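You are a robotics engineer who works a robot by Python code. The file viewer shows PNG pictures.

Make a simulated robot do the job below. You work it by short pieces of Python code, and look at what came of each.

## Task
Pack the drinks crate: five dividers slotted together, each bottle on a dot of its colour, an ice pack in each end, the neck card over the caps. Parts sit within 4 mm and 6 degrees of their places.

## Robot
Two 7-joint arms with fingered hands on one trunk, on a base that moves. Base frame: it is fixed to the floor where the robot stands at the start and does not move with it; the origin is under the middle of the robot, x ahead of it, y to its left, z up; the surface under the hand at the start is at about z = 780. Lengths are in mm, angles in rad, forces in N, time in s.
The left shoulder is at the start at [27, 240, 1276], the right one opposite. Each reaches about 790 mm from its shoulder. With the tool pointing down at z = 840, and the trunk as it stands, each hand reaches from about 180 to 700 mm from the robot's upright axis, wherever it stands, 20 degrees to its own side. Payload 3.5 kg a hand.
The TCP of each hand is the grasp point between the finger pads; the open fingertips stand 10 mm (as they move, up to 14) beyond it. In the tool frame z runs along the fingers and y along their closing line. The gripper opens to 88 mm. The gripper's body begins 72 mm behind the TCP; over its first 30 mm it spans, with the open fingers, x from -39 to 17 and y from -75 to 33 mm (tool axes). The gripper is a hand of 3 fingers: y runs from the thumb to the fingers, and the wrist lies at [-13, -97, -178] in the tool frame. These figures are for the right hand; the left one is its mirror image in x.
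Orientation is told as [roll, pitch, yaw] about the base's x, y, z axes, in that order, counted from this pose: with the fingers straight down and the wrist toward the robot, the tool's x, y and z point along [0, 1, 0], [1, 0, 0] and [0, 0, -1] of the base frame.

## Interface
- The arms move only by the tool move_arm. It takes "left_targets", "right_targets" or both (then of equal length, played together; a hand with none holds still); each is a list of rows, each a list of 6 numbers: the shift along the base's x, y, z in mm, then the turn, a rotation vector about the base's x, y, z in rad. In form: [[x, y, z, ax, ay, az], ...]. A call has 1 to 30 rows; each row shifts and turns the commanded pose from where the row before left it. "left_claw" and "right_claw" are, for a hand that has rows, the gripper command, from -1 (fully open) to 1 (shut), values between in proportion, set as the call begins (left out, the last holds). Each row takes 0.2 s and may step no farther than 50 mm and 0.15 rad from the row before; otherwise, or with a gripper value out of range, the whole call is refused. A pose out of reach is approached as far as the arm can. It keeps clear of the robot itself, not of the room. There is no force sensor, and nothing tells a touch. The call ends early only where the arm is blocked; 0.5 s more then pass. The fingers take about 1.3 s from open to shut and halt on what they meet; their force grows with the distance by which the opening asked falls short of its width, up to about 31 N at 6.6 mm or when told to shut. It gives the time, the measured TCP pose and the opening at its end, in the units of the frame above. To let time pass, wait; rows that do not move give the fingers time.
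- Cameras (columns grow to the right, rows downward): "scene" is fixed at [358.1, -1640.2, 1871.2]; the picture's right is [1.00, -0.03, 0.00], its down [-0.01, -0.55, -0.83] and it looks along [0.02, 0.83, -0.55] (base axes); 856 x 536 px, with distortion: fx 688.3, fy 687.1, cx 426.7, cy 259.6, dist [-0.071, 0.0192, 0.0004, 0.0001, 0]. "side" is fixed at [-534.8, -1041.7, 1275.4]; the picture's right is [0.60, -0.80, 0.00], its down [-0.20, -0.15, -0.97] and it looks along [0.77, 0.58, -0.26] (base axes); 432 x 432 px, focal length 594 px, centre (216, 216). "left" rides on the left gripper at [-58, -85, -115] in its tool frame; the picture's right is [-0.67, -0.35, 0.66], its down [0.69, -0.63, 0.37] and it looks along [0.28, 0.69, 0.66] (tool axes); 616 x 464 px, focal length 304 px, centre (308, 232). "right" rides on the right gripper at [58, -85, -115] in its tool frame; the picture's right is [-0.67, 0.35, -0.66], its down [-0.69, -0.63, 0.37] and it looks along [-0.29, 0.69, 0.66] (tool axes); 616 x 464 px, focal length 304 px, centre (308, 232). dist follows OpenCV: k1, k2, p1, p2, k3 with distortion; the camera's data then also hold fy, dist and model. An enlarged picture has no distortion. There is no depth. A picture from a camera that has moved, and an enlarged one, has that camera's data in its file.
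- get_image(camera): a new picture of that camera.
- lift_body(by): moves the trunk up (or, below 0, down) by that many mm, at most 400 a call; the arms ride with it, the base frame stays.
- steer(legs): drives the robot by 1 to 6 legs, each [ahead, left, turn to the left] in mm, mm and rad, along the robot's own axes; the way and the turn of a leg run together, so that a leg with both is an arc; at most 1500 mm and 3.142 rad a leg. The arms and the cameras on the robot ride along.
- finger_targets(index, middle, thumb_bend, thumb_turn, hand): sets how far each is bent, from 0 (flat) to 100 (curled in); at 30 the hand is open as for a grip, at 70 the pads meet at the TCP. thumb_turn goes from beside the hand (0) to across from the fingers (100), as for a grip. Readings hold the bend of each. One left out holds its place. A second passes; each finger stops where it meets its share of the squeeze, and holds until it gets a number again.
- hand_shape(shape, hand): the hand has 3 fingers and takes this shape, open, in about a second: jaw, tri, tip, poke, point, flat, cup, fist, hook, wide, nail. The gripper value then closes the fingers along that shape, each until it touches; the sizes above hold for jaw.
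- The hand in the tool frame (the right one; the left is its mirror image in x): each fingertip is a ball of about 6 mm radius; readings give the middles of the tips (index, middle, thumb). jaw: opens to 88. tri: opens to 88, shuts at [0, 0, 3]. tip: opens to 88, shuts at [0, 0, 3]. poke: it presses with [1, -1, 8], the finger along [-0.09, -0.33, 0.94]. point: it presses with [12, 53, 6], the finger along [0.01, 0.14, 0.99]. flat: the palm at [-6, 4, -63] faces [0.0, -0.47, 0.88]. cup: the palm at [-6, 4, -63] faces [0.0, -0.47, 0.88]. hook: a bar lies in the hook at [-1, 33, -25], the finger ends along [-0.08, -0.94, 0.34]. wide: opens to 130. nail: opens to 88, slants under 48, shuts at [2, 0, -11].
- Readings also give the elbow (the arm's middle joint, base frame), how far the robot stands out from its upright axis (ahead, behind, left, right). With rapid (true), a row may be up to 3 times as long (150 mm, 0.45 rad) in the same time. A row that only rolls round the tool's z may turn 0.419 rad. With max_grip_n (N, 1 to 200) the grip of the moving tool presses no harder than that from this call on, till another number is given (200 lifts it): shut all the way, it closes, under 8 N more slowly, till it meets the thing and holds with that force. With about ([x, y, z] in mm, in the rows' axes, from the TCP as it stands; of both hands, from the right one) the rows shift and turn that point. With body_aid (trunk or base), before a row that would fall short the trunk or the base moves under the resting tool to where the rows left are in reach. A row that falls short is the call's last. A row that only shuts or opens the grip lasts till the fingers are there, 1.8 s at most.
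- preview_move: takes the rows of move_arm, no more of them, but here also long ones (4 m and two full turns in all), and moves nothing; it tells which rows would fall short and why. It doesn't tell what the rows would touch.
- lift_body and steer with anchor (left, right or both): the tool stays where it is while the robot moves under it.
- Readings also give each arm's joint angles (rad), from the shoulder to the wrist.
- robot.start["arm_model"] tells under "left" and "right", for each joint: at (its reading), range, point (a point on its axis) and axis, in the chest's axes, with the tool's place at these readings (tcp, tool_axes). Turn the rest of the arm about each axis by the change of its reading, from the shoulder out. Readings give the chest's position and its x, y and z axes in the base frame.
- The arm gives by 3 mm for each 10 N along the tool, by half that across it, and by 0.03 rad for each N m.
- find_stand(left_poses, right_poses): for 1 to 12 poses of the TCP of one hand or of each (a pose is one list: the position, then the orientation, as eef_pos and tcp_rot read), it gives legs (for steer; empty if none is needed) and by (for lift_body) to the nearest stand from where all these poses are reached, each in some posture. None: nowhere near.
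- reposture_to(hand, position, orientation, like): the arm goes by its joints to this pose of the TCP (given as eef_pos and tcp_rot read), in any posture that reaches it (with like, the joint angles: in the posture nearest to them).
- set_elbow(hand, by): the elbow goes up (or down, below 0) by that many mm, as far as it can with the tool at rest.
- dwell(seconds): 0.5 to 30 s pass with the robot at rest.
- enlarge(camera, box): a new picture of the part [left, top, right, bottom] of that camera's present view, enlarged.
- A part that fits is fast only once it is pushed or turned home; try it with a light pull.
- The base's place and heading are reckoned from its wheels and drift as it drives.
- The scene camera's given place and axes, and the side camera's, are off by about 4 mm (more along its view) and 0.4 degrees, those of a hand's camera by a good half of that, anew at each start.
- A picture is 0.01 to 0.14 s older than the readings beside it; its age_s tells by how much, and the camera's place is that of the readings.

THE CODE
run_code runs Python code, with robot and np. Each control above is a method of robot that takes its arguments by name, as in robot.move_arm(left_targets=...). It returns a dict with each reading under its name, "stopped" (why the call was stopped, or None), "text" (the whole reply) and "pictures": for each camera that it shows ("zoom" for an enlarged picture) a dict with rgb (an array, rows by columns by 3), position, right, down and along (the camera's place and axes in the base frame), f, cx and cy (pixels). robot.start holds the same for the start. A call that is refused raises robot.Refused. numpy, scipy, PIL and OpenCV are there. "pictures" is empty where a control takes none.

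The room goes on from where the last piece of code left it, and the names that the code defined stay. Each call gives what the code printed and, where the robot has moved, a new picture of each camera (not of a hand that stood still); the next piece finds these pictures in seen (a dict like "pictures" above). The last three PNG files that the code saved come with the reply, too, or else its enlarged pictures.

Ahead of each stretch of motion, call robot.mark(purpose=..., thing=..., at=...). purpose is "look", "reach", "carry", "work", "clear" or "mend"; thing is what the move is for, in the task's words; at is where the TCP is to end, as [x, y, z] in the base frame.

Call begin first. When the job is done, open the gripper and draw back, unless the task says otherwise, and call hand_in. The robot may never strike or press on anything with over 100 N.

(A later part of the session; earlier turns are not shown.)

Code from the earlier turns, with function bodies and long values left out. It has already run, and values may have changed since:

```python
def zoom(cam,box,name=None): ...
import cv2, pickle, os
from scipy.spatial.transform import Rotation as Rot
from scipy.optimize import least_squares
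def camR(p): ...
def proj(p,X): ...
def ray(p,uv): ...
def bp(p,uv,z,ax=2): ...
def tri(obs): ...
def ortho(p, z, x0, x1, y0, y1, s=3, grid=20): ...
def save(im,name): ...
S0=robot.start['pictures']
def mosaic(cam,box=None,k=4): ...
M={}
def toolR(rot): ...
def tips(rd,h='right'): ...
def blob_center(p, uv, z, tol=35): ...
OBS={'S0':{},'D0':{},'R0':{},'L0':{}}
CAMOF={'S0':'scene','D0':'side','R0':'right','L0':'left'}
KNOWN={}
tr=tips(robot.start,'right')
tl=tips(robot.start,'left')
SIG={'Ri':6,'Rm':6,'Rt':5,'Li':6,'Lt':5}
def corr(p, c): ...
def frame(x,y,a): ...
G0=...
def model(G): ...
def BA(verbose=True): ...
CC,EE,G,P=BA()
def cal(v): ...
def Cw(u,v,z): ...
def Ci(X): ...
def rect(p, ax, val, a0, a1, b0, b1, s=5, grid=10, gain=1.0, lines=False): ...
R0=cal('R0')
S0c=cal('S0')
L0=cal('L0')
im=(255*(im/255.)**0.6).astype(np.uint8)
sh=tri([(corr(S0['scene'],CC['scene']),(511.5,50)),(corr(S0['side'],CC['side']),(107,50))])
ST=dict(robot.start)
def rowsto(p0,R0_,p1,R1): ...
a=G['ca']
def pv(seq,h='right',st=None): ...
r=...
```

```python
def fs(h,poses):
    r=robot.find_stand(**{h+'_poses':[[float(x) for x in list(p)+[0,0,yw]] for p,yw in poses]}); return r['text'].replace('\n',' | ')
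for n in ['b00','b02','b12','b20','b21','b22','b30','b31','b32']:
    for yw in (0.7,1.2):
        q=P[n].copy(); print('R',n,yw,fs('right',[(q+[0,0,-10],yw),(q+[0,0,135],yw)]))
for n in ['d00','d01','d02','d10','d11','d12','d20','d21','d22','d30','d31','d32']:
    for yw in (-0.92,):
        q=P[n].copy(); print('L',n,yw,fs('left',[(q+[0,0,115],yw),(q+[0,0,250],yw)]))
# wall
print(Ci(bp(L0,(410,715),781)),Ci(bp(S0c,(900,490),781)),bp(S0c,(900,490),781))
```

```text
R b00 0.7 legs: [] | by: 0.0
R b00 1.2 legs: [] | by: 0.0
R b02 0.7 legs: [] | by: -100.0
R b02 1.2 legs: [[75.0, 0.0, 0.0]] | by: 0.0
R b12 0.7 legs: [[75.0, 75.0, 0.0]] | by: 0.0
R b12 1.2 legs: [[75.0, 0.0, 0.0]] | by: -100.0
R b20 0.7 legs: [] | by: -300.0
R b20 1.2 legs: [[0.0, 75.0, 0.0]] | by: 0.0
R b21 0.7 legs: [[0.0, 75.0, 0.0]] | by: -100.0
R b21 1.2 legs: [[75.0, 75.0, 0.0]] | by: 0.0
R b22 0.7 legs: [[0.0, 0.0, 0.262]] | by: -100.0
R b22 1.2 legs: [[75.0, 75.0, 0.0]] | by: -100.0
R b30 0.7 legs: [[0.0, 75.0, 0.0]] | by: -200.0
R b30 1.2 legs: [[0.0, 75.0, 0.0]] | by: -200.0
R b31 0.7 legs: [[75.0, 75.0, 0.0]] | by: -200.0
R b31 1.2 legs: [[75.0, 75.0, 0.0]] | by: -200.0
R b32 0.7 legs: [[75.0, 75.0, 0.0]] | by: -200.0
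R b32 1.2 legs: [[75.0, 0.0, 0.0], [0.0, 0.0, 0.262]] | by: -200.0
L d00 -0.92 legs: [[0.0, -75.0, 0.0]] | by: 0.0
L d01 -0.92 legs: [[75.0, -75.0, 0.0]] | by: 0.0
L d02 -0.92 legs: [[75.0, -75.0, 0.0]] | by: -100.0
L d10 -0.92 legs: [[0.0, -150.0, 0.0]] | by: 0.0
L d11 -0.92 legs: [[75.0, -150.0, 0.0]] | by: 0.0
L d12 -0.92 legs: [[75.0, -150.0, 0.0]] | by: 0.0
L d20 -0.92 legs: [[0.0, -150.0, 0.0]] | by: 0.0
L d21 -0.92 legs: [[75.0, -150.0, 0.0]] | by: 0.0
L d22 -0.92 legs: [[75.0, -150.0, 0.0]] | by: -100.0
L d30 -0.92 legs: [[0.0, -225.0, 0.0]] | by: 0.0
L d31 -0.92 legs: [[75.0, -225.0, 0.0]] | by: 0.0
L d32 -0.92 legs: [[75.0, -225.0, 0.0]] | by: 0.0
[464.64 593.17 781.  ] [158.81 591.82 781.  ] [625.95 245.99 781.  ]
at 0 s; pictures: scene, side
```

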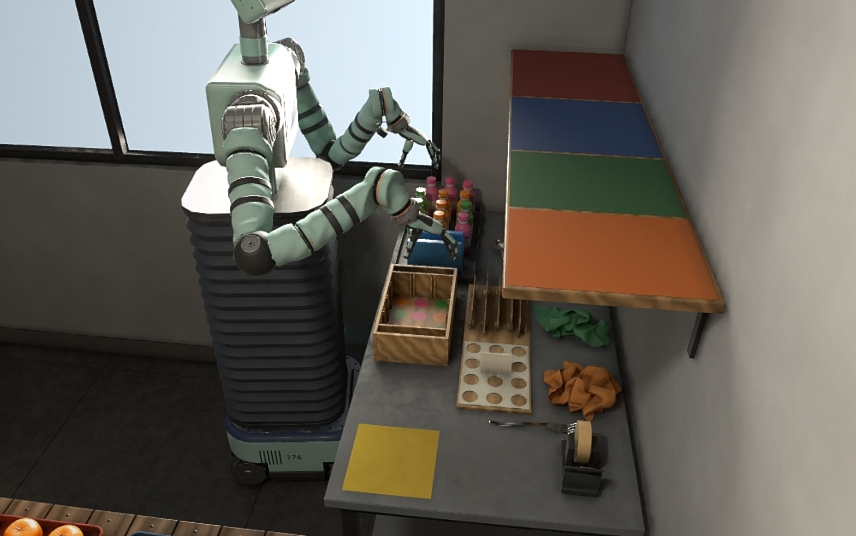

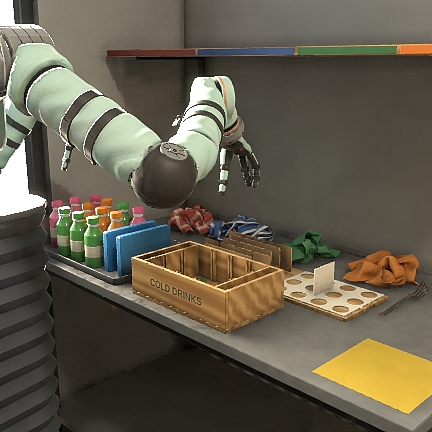

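```python
from scipy.spatial.transform import Slerp
CMD={h:[np.array(robot.start[h+'_eef_pos'],float),toolR(robot.start[h+'_tcp_rot'])] for h in('left','right')}
LOG=[]
def Rz(a): return Rot.from_euler('z',a).as_matrix()
def YR(yaw): return toolR([0,0,yaw])
def claw(op): return float(np.clip(1-2*op/88.,-1,1))
def plan(p0,R0,wps,vmax=230,acc=450,wmax=0.68):
    # wps: dicts p, R (optional), r (blend radius at that point), v (speed limit on the way to it)
    Ps=[np.array(p0,float)]; Rs=[R0]; rad=[0]; vs=[vmax]
    for w in wps:
        Ps.append(np.array(w['p'],float)); Rs.append(w.get('R',Rs[-1])); rad.append(w.get('r',30)); vs.append(w.get('v',vmax))
    rv=[np.zeros(3)]
    for R in Rs[1:]: rv.append(Rot.from_matrix(R@R0.T).as_rotvec())
    kk=vmax/wmax
    Q=[np.r_[p,r*kk] for p,r in zip(Ps,rv)]; pts=[Q[0]]; vl=[vs[1]]
    def line(a,b,v):
        n=max(2,int(np.linalg.norm(b-a)/0.5))
        for t in np.linspace(0,1,n+1)[1:]: pts.append(a+(b-a)*t); vl.append(v)
    for i in range(1,len(Q)):
        if i==len(Q)-1: line(pts[-1],Q[i],vs[i]); break
        l0=max(np.linalg.norm(Ps[i]-Ps[i-1]),1e-6); l1=max(np.linalg.norm(Ps[i+1]-Ps[i]),1e-6)
        f0=min(rad[i]/l0,0.5 if i>1 else 1); f1=min(rad[i]/l1,0.5 if i<len(Q)-2 else 1)
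        A=Q[i]+(Q[i-1]-Q[i])*f0; B=Q[i]+(Q[i+1]-Q[i])*f1
        line(pts[-1],A,vs[i]); n=max(2,int((np.linalg.norm(A-Q[i])+np.linalg.norm(B-Q[i]))/0.5))
        for t in np.linspace(0,1,n+1)[1:]: pts.append((1-t)**2*A+2*t*(1-t)*Q[i]+t*t*B); vl.append(vs[i]*(1-t)+vs[i+1]*t)
    pts=np.array(pts); d=np.diff(pts,axis=0); ds=np.maximum(np.linalg.norm(d[:,:3],axis=1),np.linalg.norm(d[:,3:],axis=1))+1e-9
    v=np.array(vl,float); v[0]=v[-1]=8
    for i in range(1,len(v)): v[i]=min(v[i],np.sqrt(v[i-1]**2+2*acc*ds[i-1]))
    for i in range(len(v)-2,-1,-1): v[i]=min(v[i],np.sqrt(v[i+1]**2+2*acc*ds[i]))
    T=np.r_[0,np.cumsum(2*ds/(v[1:]+v[:-1]))]; n=max(1,int(np.ceil(T[-1]/0.2)))
    S=np.stack([np.interp(np.linspace(0,T[-1],n+1),T,pts[:,j]) for j in range(6)],1)
    rows=[]; Rp=R0
    for i in range(1,n+1):
        R=Rot.from_rotvec(S[i,3:]/kk).as_matrix()@R0
        rows.append([float(x) for x in np.r_[S[i,:3]-S[i-1,:3],Rot.from_matrix(R@Rp.T).as_rotvec()]]); Rp=R
    return rows
def apply_rows(p,R,rows):
    p=p.copy()
    for w in rows: p=p+np.array(w[:3]); R=Rot.from_rotvec(w[3:]).as_matrix()@R
    return [p,R]
def report(r,h):
    p=np.array(r[h+'_eef_pos']); R=toolR(r[h+'_tcp_rot'])
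    print(h,'t',r['time'],'stopped',r['stopped'],'pos',p,'crate',Ci(p),'err',p-CMD[h][0],'rot err mrad',1000*Rot.from_matrix(R@CMD[h][1].T).as_rotvec(),'open',r[h+'_opening'])
def go(h,wps,op=None,check=True,**kw):
    global ST
    pk={k:kw.pop(k) for k in('vmax','acc','wmax') if k in kw}
    rows=plan(CMD[h][0],CMD[h][1],wps,**pk)
    assert len(rows)<=30,len(rows)
    if check:
        t=robot.preview_move(**{h+'_targets':rows})['text']
        if 'every row is in reach' not in t: raise RuntimeError(t)
    a={h+'_targets':rows}
    if op is not None: a[h+'_claw']=claw(op)
    r=robot.move_arm(**a,**kw); CMD[h]=apply_rows(*CMD[h],rows); ST=r; LOG.append({k:v for k,v in r.items() if k!='pictures'}); report(r,h)
    if r['stopped']: print(r['text']); raise RuntimeError('stopped')
    return r
def grip(h,op,**kw):
    global ST
    r=robot.move_arm(**{h+'_targets':[[0,0,0,0,0,0]],h+'_claw':claw(op)},**kw); ST=r; LOG.append({k:v for k,v in r.items() if k!='pictures'}); report(r,h); print('  tips',r[h+'_fingertips']); return r
def mark(purpose,thing,at): robot.mark(purpose=purpose,thing=thing,at=[float(x) for x in at])
ca=G['ca']
gp=Cw(164.5,67.5-17,838)
mark('reach','long divider',gp)
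r=go('right',[dict(p=Cw(150,45,935),R=YR(ca),r=60),dict(p=Cw(164.5,50.5,872),R=YR(ca))],op=14)
print(r['text'])
```

```text
right t 2.9 stopped None pos [ 553.9 -289.8  875.6] crate [161.12  51.21 875.6 ] err [-3.25  1.17  3.6 ] rot err mrad [-0.85  1.13  0.94] open 12.9
time: 2.9
left_eef_pos: [398.6, 70.0, 1029.6]
left_tcp_rot: [0.002, 0.003, 0.001]
left_opening: 87.5
left_shape: jaw
left_bend: [30.0, 30.0, 30.0, 97.0]
left_fingertips: [[-5.0, 49.0, 2.6], [9.0, 50.5, 2.8], [0.3, -50.7, 0.8]]
left_joint angles: [0.375, -0.052, -0.44, 2.183, 0.74, -2.498, 1.405]
left_elbow: [143.5, 203.4, 1000.7]
right_eef_pos: [553.9, -289.8, 875.6]
right_tcp_rot: [-0.001, 0.001, -0.137]
right_opening: 12.9
right_shape: jaw
right_bend: [64.0, 64.0, 64.0, 100.0]
right_fingertips: [[5.0, 13.3, 3.0], [-8.4, 13.0, 2.2], [-0.3, -13.9, 3.3]]
right_joint angles: [0.489, 0.576, -0.403, 1.422, 0.709, -1.285, 0.958]
right_elbow: [184.0, -380.1, 1057.7]
right joints allow a turn about the tool's z of: [1.745, -1.571]
trunk travel left (down, up): [-350.0, 105.0]
robot x, y, heading: [0.5, -1.1, 0.0]
stands out: [600.0, 230.0, 301.0, 457.0]
chest position: [-19.4, -0.9, 1275.3]
chest axes: [[0.9995, 0.0, -0.0327], [0.0, 1.0, 0.0009], [0.0327, -0.0009, 0.9995]]
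at 3 s; pictures: scene, right, side
```

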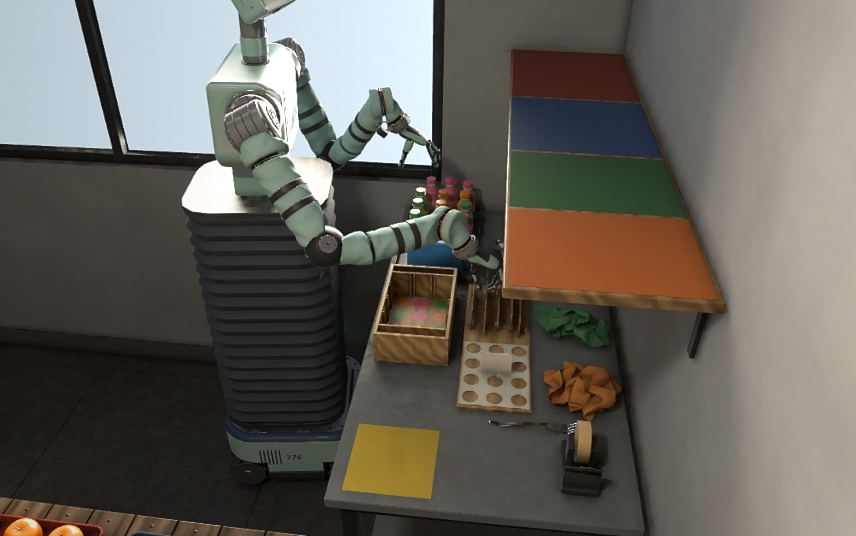

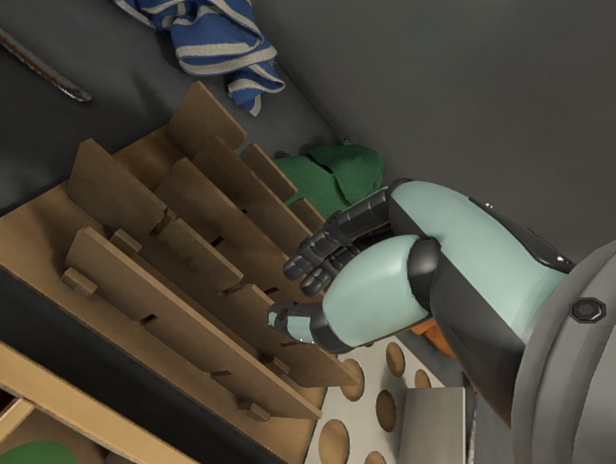

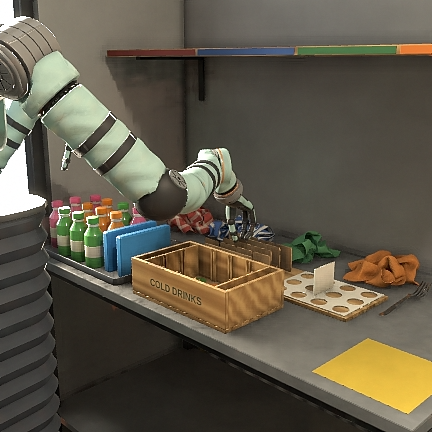

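```python
def cam_in_tool(p,rd,h='right'):
    R=toolR(rd[h+'_tcp_rot']); return R.T@(p['position']-np.array(rd[h+'_eef_pos'])), camR(p)@R
print(cam_in_tool(S0['right'],robot.start)); print(cam_in_tool(seen['right'],ST)); print(cam_in_tool(r['pictures']['right'],ST) if 'right' in r['pictures'] else None)
g=robot.get_image(camera='right'); print(g['text']); print(g['pictures']['right']['position'])
M['R1']=mosaic('right',[0,60,460,464],4); CAMOF['R1']='right'; RD={'R0':robot.start,'L0':robot.start,'R1':ST}
print(M['R1']['position'])
def draw(p,pts,name,col=(255,0,0),crop=None,gain=1.0,scale=1,r=4):
    im=(255*((p['rgb']/255.)**(1/gain))).astype(np.uint8).copy()
    for q in proj(p,np.array(pts)): cv2.circle(im,(int(round(q[0]*16)),int(round(q[1]*16))),r*16,col,1,cv2.LINE_AA,4)
    if crop: im=im[crop[1]:crop[3],crop[0]:crop[2]]
    if scale!=1: im=cv2.resize(im,None,fx=scale,fy=scale,interpolation=cv2.INTER_CUBIC)
    if name: save(im,name)
    return im
draw(cal('R1'),list(tips(ST))+[P[n] for n in P if n[0] in 'vhc'],'a.png',gain=1.3)
z=zoom('scene',[420,225,563,315]); z['cam']='scene'; M['S1']=z
draw(cal(z),tips(ST),'b.png',gain=1.5,scale=2)
z=zoom('side',[200,185,272,257]); z['cam']='side'; M['D1']=z
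draw(cal(z),tips(ST),'c.png',gain=1.5,scale=2)
```

```text
(array([  58.5 ,  -87.04, -116.04]), array([[-0.67,  0.35, -0.66],
       [-0.69, -0.63,  0.36],
       [-0.29,  0.69,  0.66]]))
(array([  59.49,  -86.16, -115.97]), array([[-0.67,  0.35, -0.65],
       [-0.69, -0.63,  0.37],
       [-0.28,  0.69,  0.66]]))
None
taken
[ 476.8 -219.   991.6]
[ 476.8 -219.   991.6]
at 3 s; pictures: a.png, b.png, c.png
```

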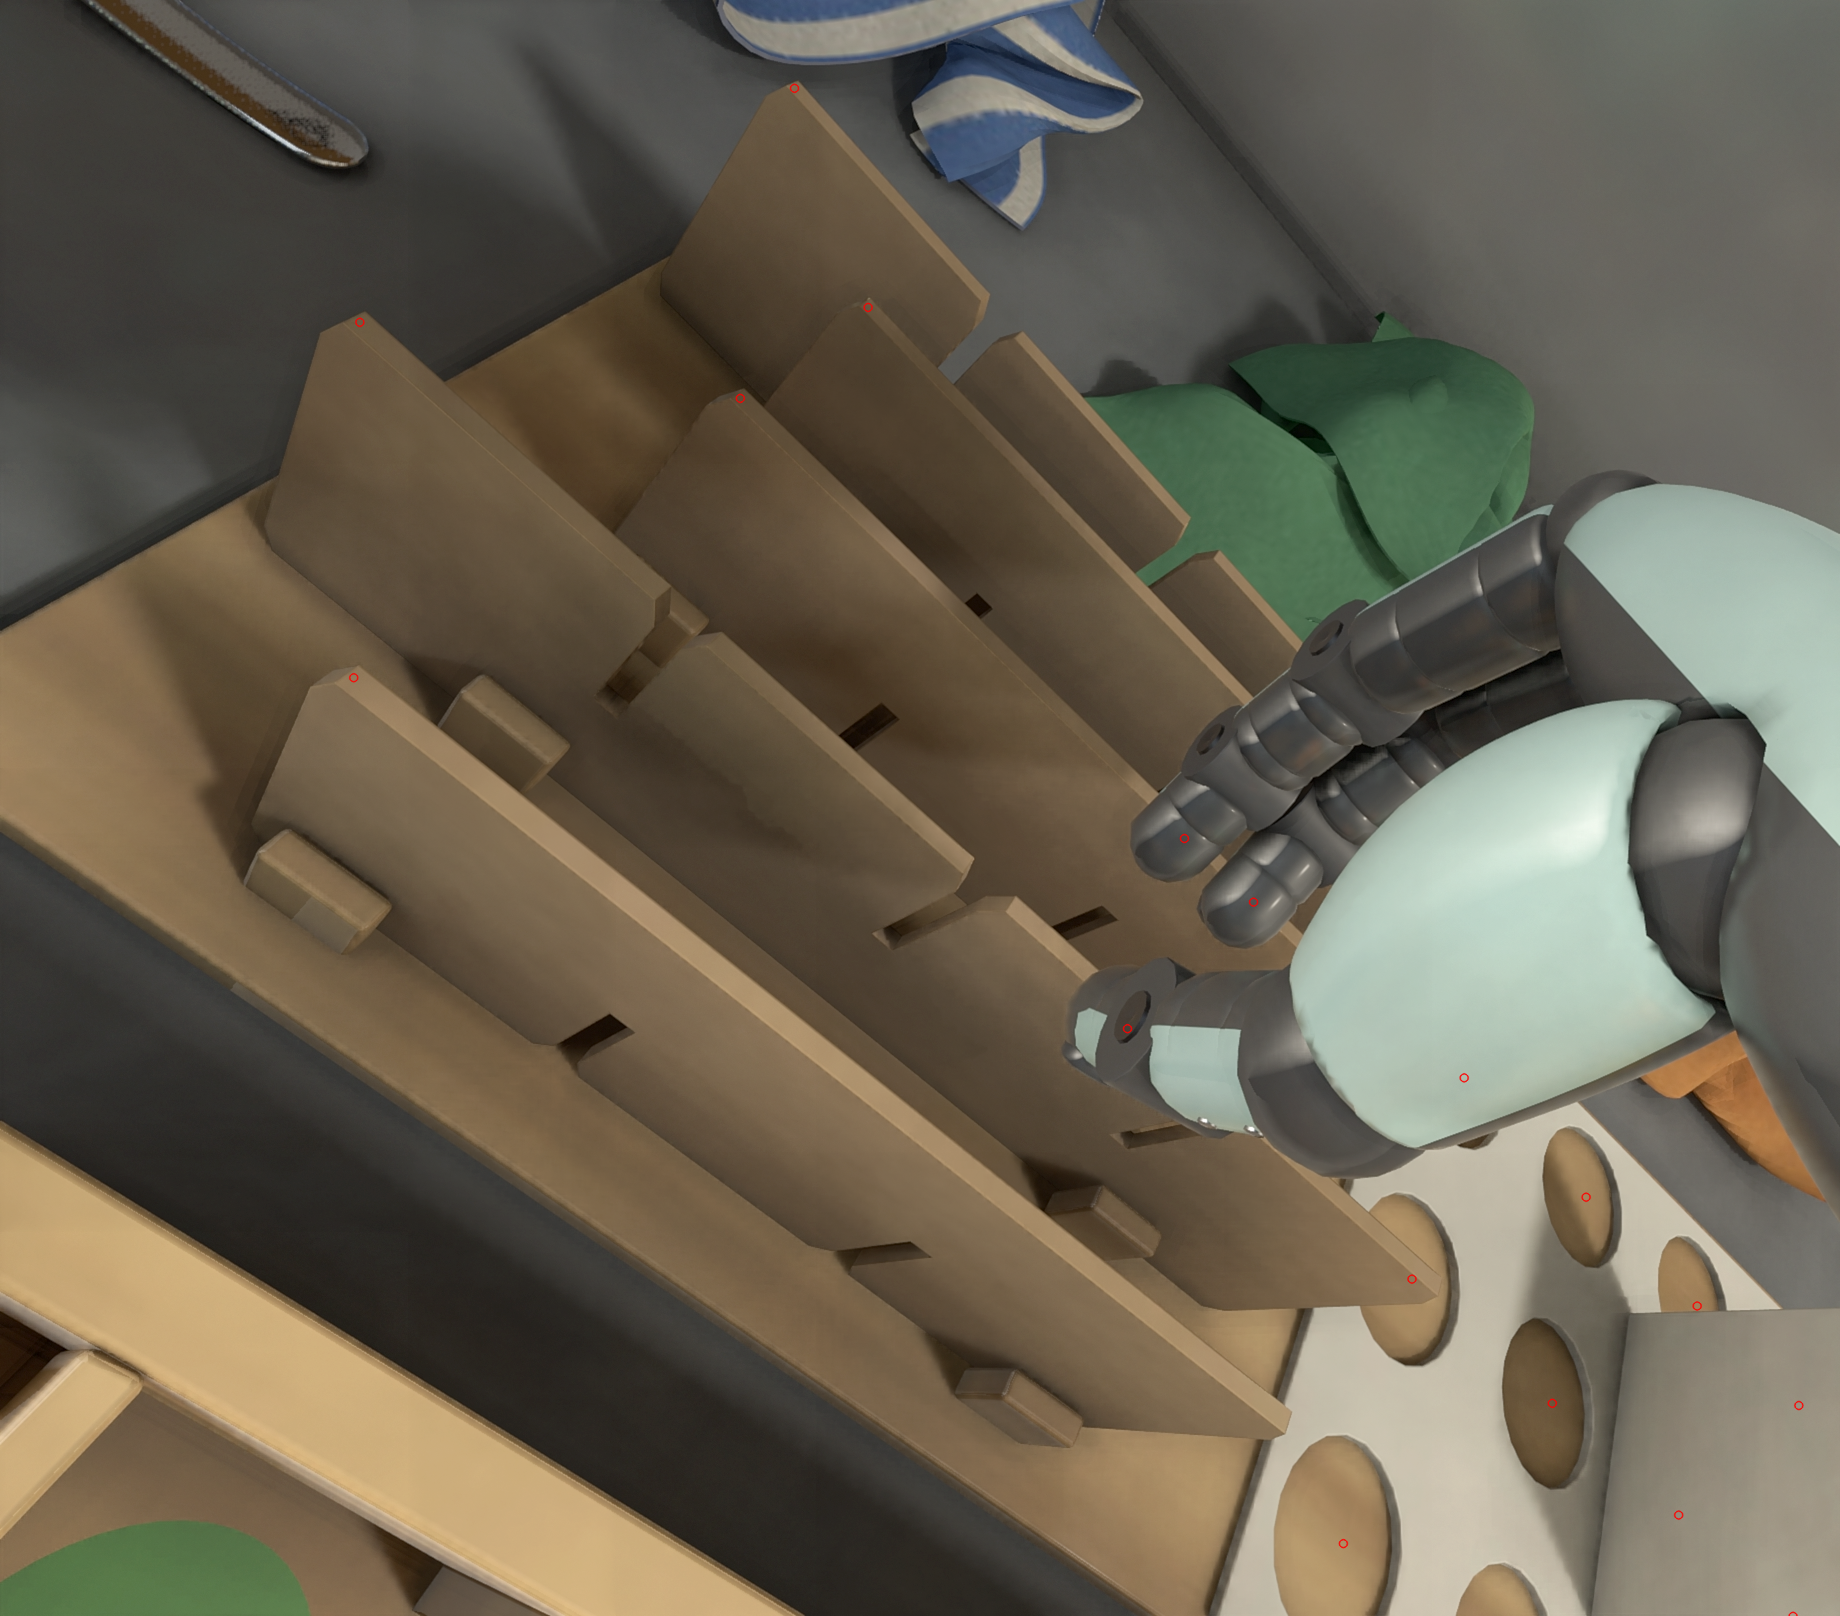

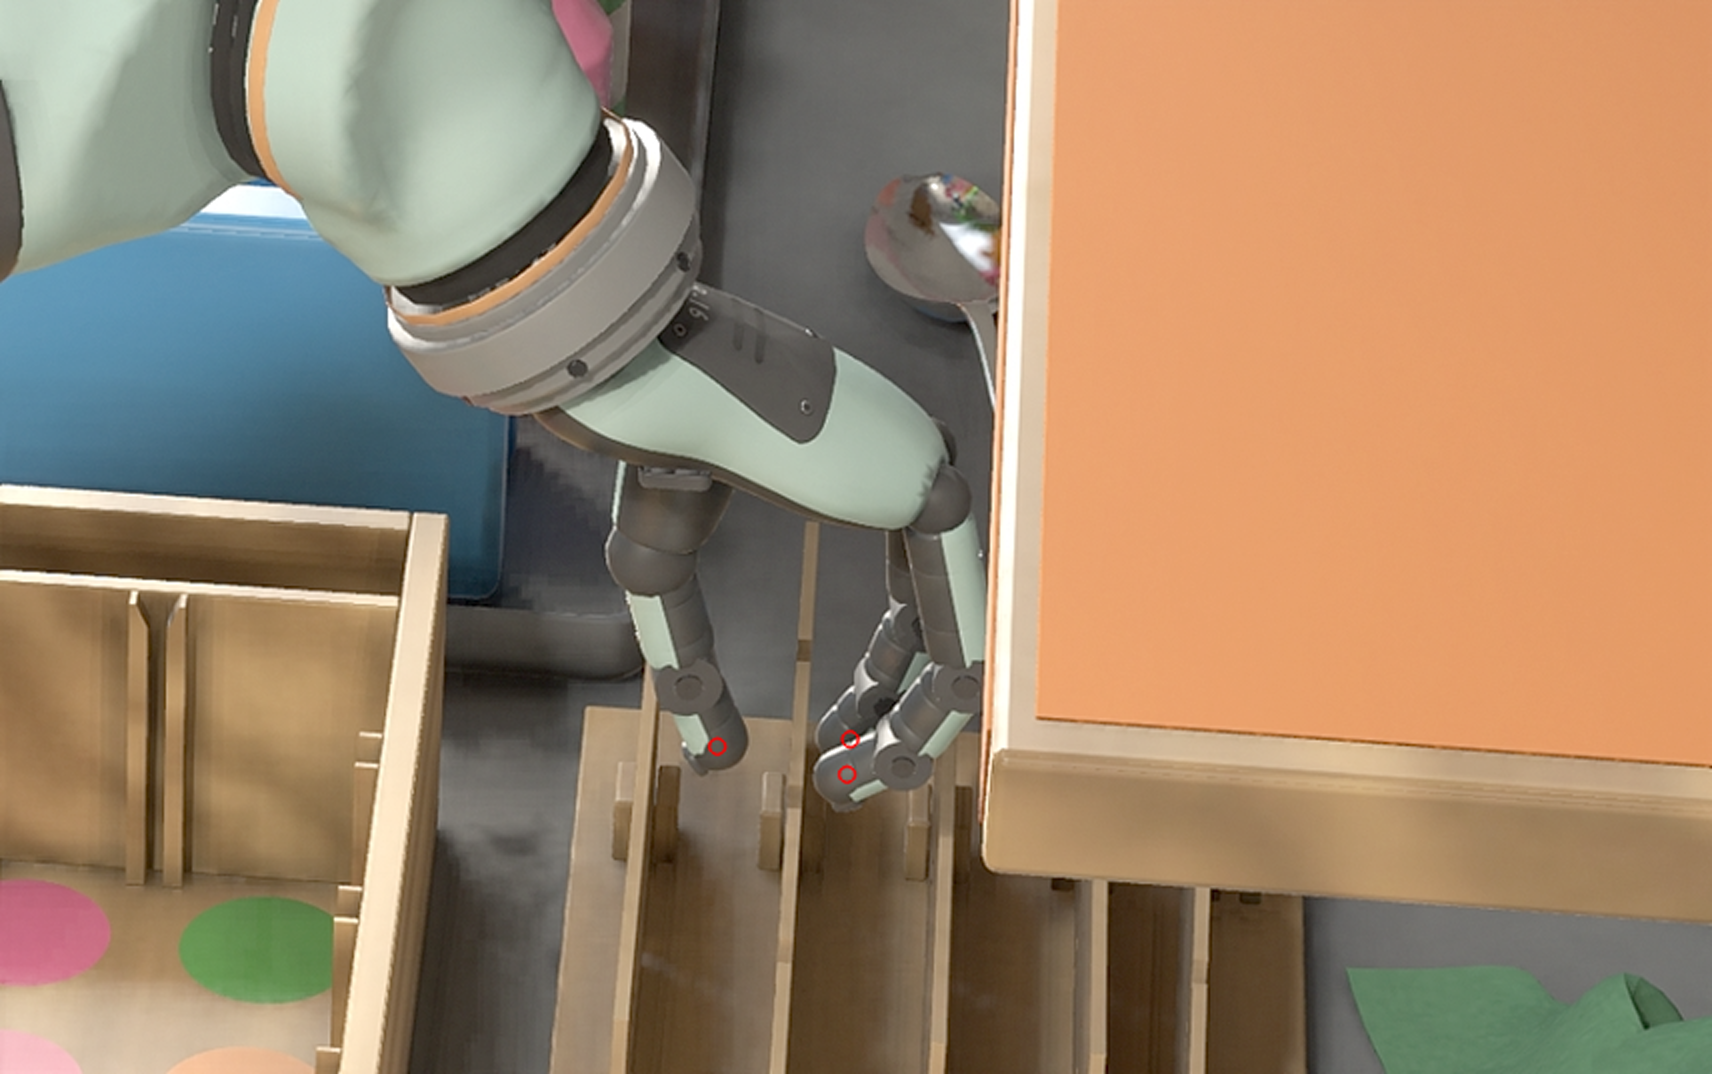

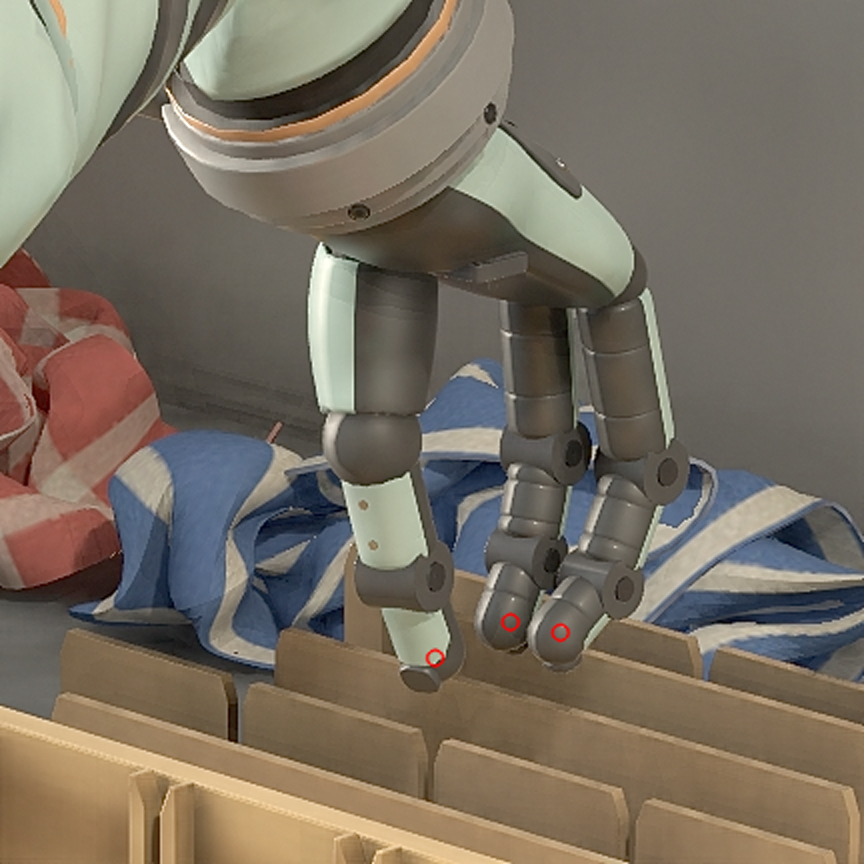

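```python
CAMOF.update(S1='scene',D1='side')
t1=tips(ST); KNOWN.update(Ri1=t1[0],Rm1=t1[1],Rt1=t1[2]); SIG.update(Ri1=5,Rm1=5,Rt1=4)
OBS['R1']=dict(v1L=(351,671),v2L=(357,316),v3L=(738,392),v4L=(865,302),v5L=(792,85),h12=(1582,1197),h11=(1547,1403),Ri1=(1176,838),Rm1=(1246,902))
OBS['S1']=dict(Rt1=(357.5,371),Rm1=(421.5,390))
OBS['D1']=dict(Ri1=(253,310),Rm1=(278.5,316.5))
CC,EE,G,P=BA(); print(EE)
ca=G['ca']
for n in P:
    if n[0] in 'v' : print(n,Ci(P[n]))
R1=cal('R1')
save(rect(R1,'z',G['zv'],-50,185,120,265,s=7,gain=1.4,lines=True),'a.png')
```

```text
S0 rms 0.92 {}
D0 rms 0.87 {}
R0 rms 1.12 {'Rm': (-6, -2)}
L0 rms 1.06 {'Li': (2, 5)}
R1 rms 0.9 {}
S1 rms 1.89 {}
D1 rms 0.66 {}
scene [ 2.42  0.91 -3.06] [-0.61  0.42 -0.23] sd [2.76 2.44 3.19] [0.08 0.09 0.09]
side [1.66 1.22 0.18] [ 0.11 -0.02  0.02] sd [2.42 2.12 2.52] [0.09 0.1  0.08]
right [ 0.03 -1.52 -0.6 ] [ 0.14  0.14 -0.2 ] sd [0.55 0.53 0.74] [0.11 0.11 0.1 ]
left [-0.39  3.76  2.35] [-0.12 -0.07  0.31] sd [1.01 1.03 1.22] [0.16 0.18 0.12]
{'cx': (np.float64(387.635), np.float64(0.527)), 'cy': (np.float64(-318.588), np.float64(0.511)), 'ca': (np.float64(-0.137), np.float64(0.002)), 'p': (np.float64(53.002), np.float64(0.116)), 'zf': (np.float64(789.09), np.float64(0.732)), 'zt': (np.float64(863.31), np.float64(0.673)), 'zb': (np.float64(781.843), np.float64(0.805)), 'hw': (np.float64(85.634), np.float64(0.281)), 'hl': (np.float64(140.805), np.float64(0.377)), 'kx': (np.float64(559.032), np.float64(0.644)), 'ky': (np.float64(-505.768), np.float64(0.65)), 'ka': (np.float64(-0.14), np.float64(0.002)), 'kz': (np.float64(791.434), np.float64(0.716)), 'kw': (np.float64(75.661), np.float64(0.351)), 'kl': (np.float64(102.536), np.float64(0.392)), 'zcap': (np.float64(908.581), np.float64(0.779)), 'zv': (np.float64(848.296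), np.float64(0.818))}
{'R0': array([-0.11, -0.08, -0.02, -0.  , -0.  ,  0.  ]), 'L0': array([-0.01,  0.05,  0.02, -0.  , -0.  ,  0.  ]), 'R1': array([ 0.11,  0.05,  0.01,  0.  ,  0.  , -0.  ])}
v1L [132.74 138.59 847.96]
v2L [164.77 169.31 848.37]
v3L [196.42 138.46 848.45]
v4L [228.33 138.28 848.38]
v5L [252.17 172.15 848.32]
at 3 s; pictures: a.png
```

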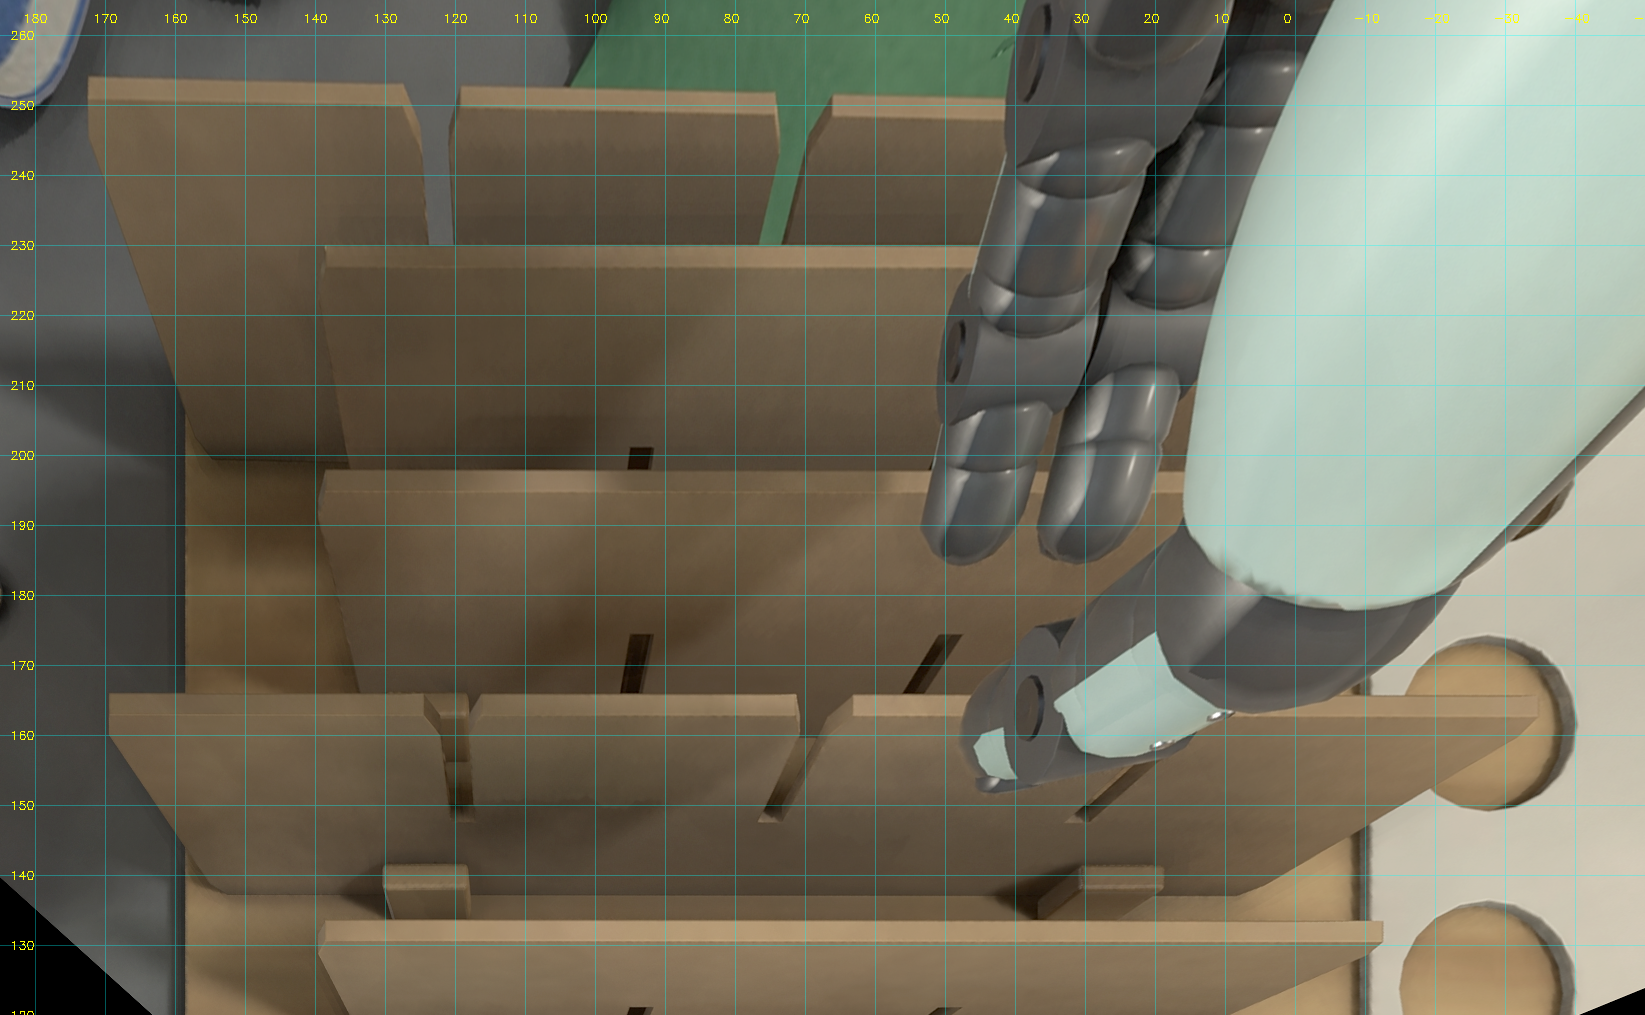

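```python
def sync(h):
    CMD[h]=[np.array(ST[h+'_eef_pos'],float),toolR(ST[h+'_tcp_rot'])]
sync('right')
mark('reach','long divider',Cw(164.4,50.5,841.5))
r=go('right',[dict(p=Cw(162.8,50.5,858),R=YR(ca),r=8),dict(p=Cw(162.8,50.5,841.5),v=60)],op=10)
print(r['right_fingertips'])
z=zoom('scene',[430,240,573,330]); z['cam']='scene'
draw(cal(z),tips(ST),'b.png',gain=1.5,scale=2)
z=zoom('right',[200,190,400,340]); z['cam']='right'
draw(cal(z),tips(ST),'a.png',gain=1.5,scale=2)
```

```text
right t 3.8 stopped None pos [ 557.8 -291.4  839.4] crate [164.83  50.25 839.4 ] err [ 1.98 -0.52 -2.1 ] rot err mrad [-0.58  3.11  0.5 ] open 9.8
[[4.8, 10.7, 2.9], [-9.0, 11.4, 2.6], [-0.4, -10.5, 2.1]]
at 4 s; pictures: scene, right, side, b.png, a.png
```

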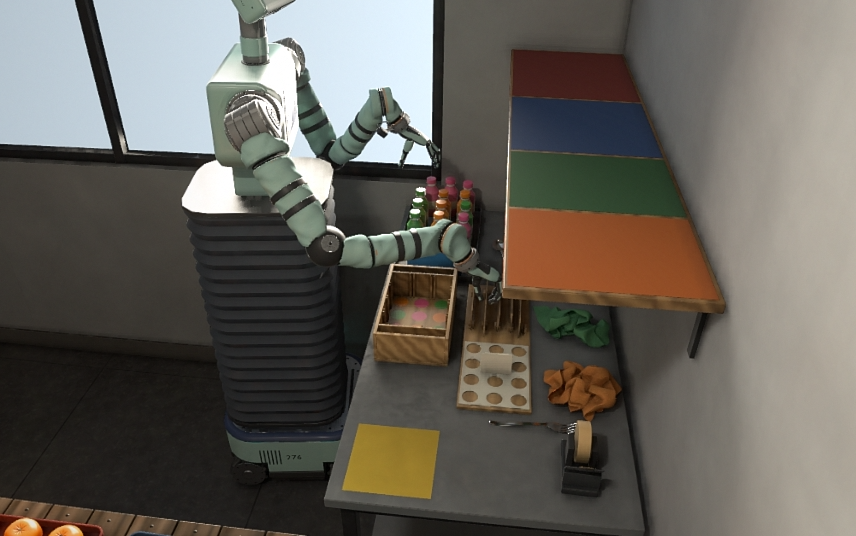

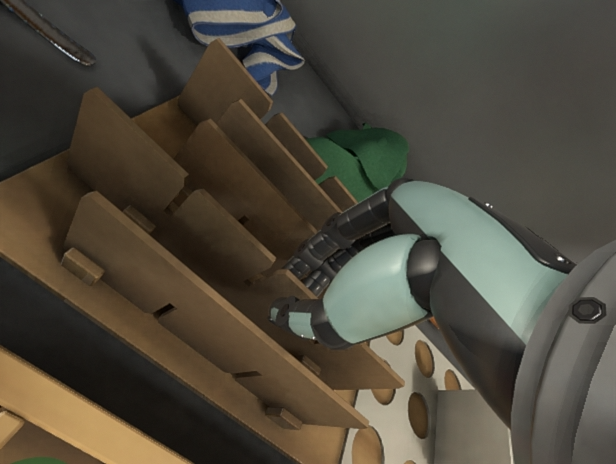

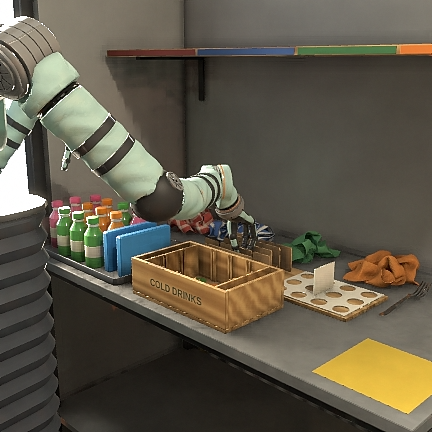

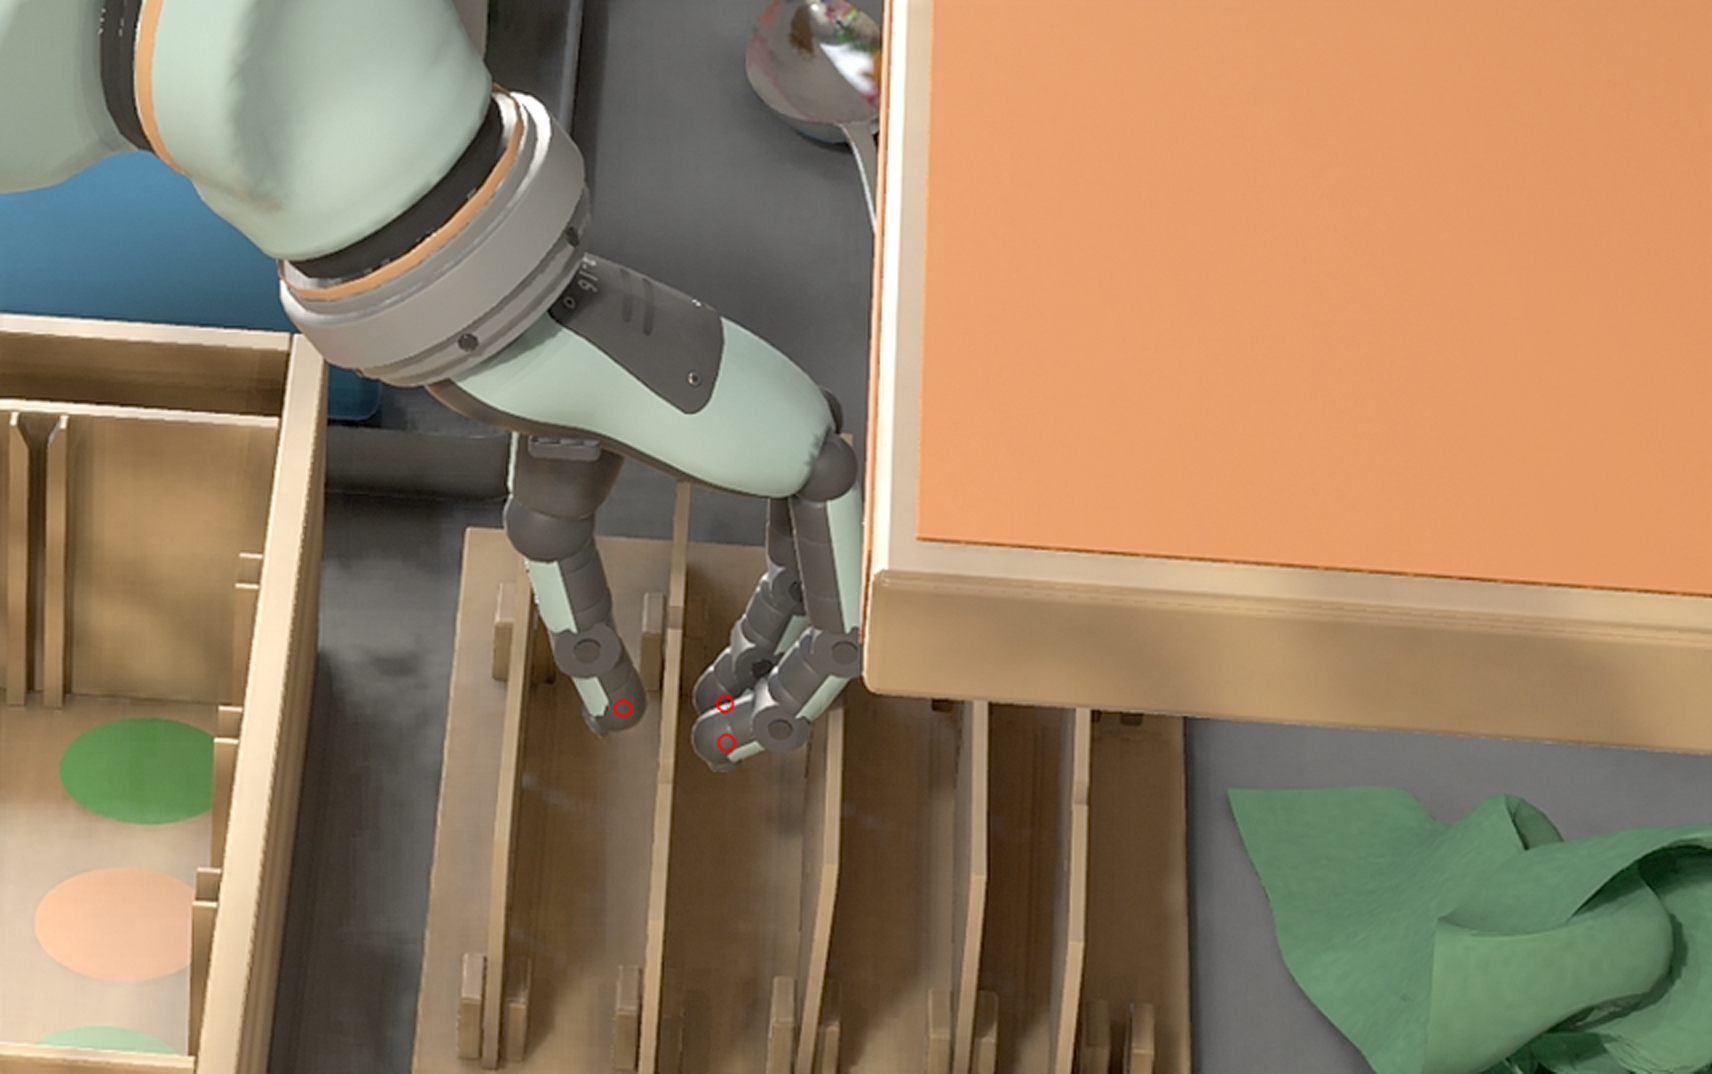

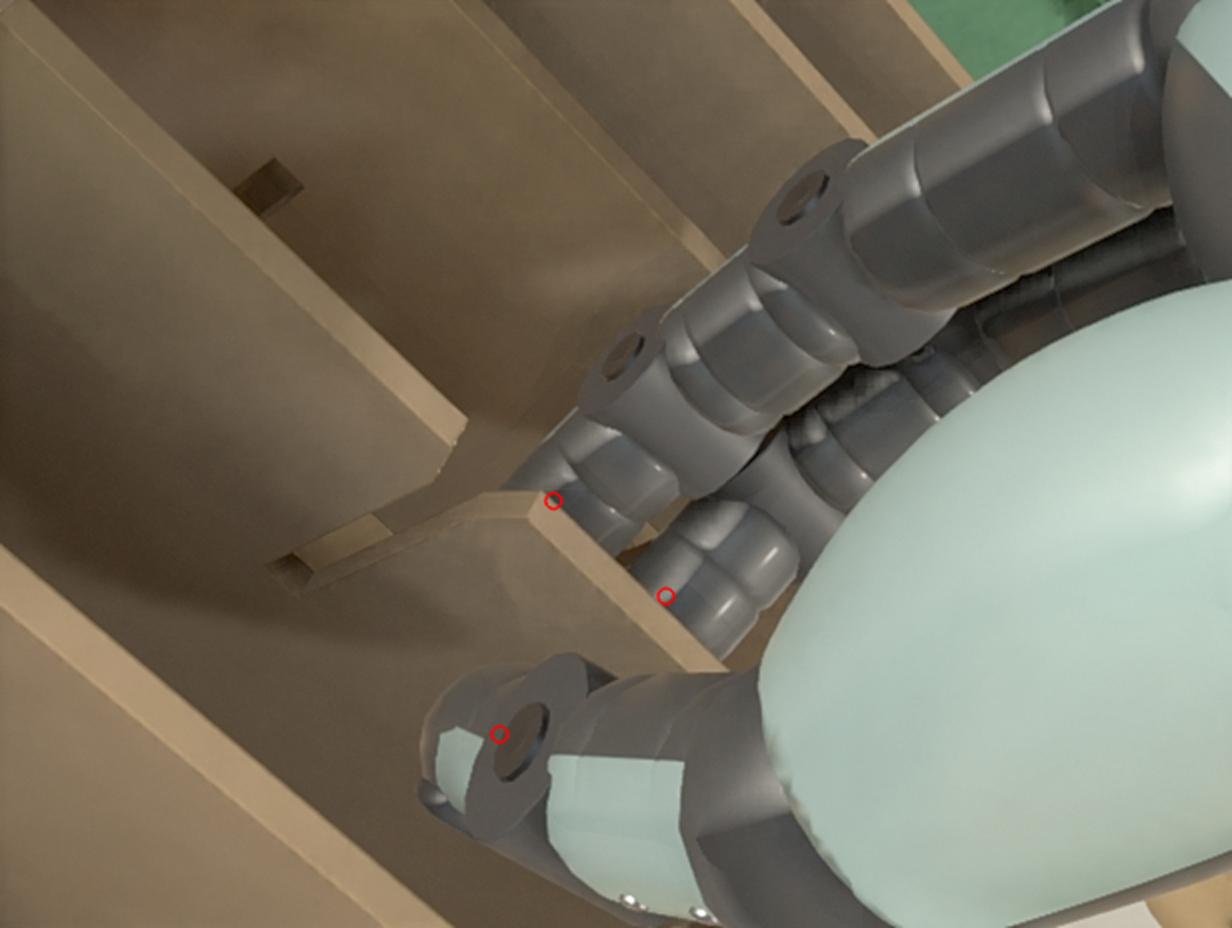

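```python
CMD['right'][0]=CMD['right'][0]+np.array([3.25,-1.17,-3.6])
r=grip('right',0)
z=zoom('scene',[430,240,573,330]); z['cam']='scene'
draw(cal(z),tips(ST),'b.png',gain=1.5,scale=2)
```

```text
right t 4.7 stopped None pos [ 557.9 -291.4  839.4] crate [164.93  50.27 839.4 ] err [-1.17  0.65  1.5 ] rot err mrad [-0.85  1.13  0.5 ] open 0.0
  tips [[6.3, 4.8, 3.3], [-9.8, 5.7, 3.2], [-0.3, -5.0, 1.9]]
at 5 s; pictures: scene, right, side, b.png
```

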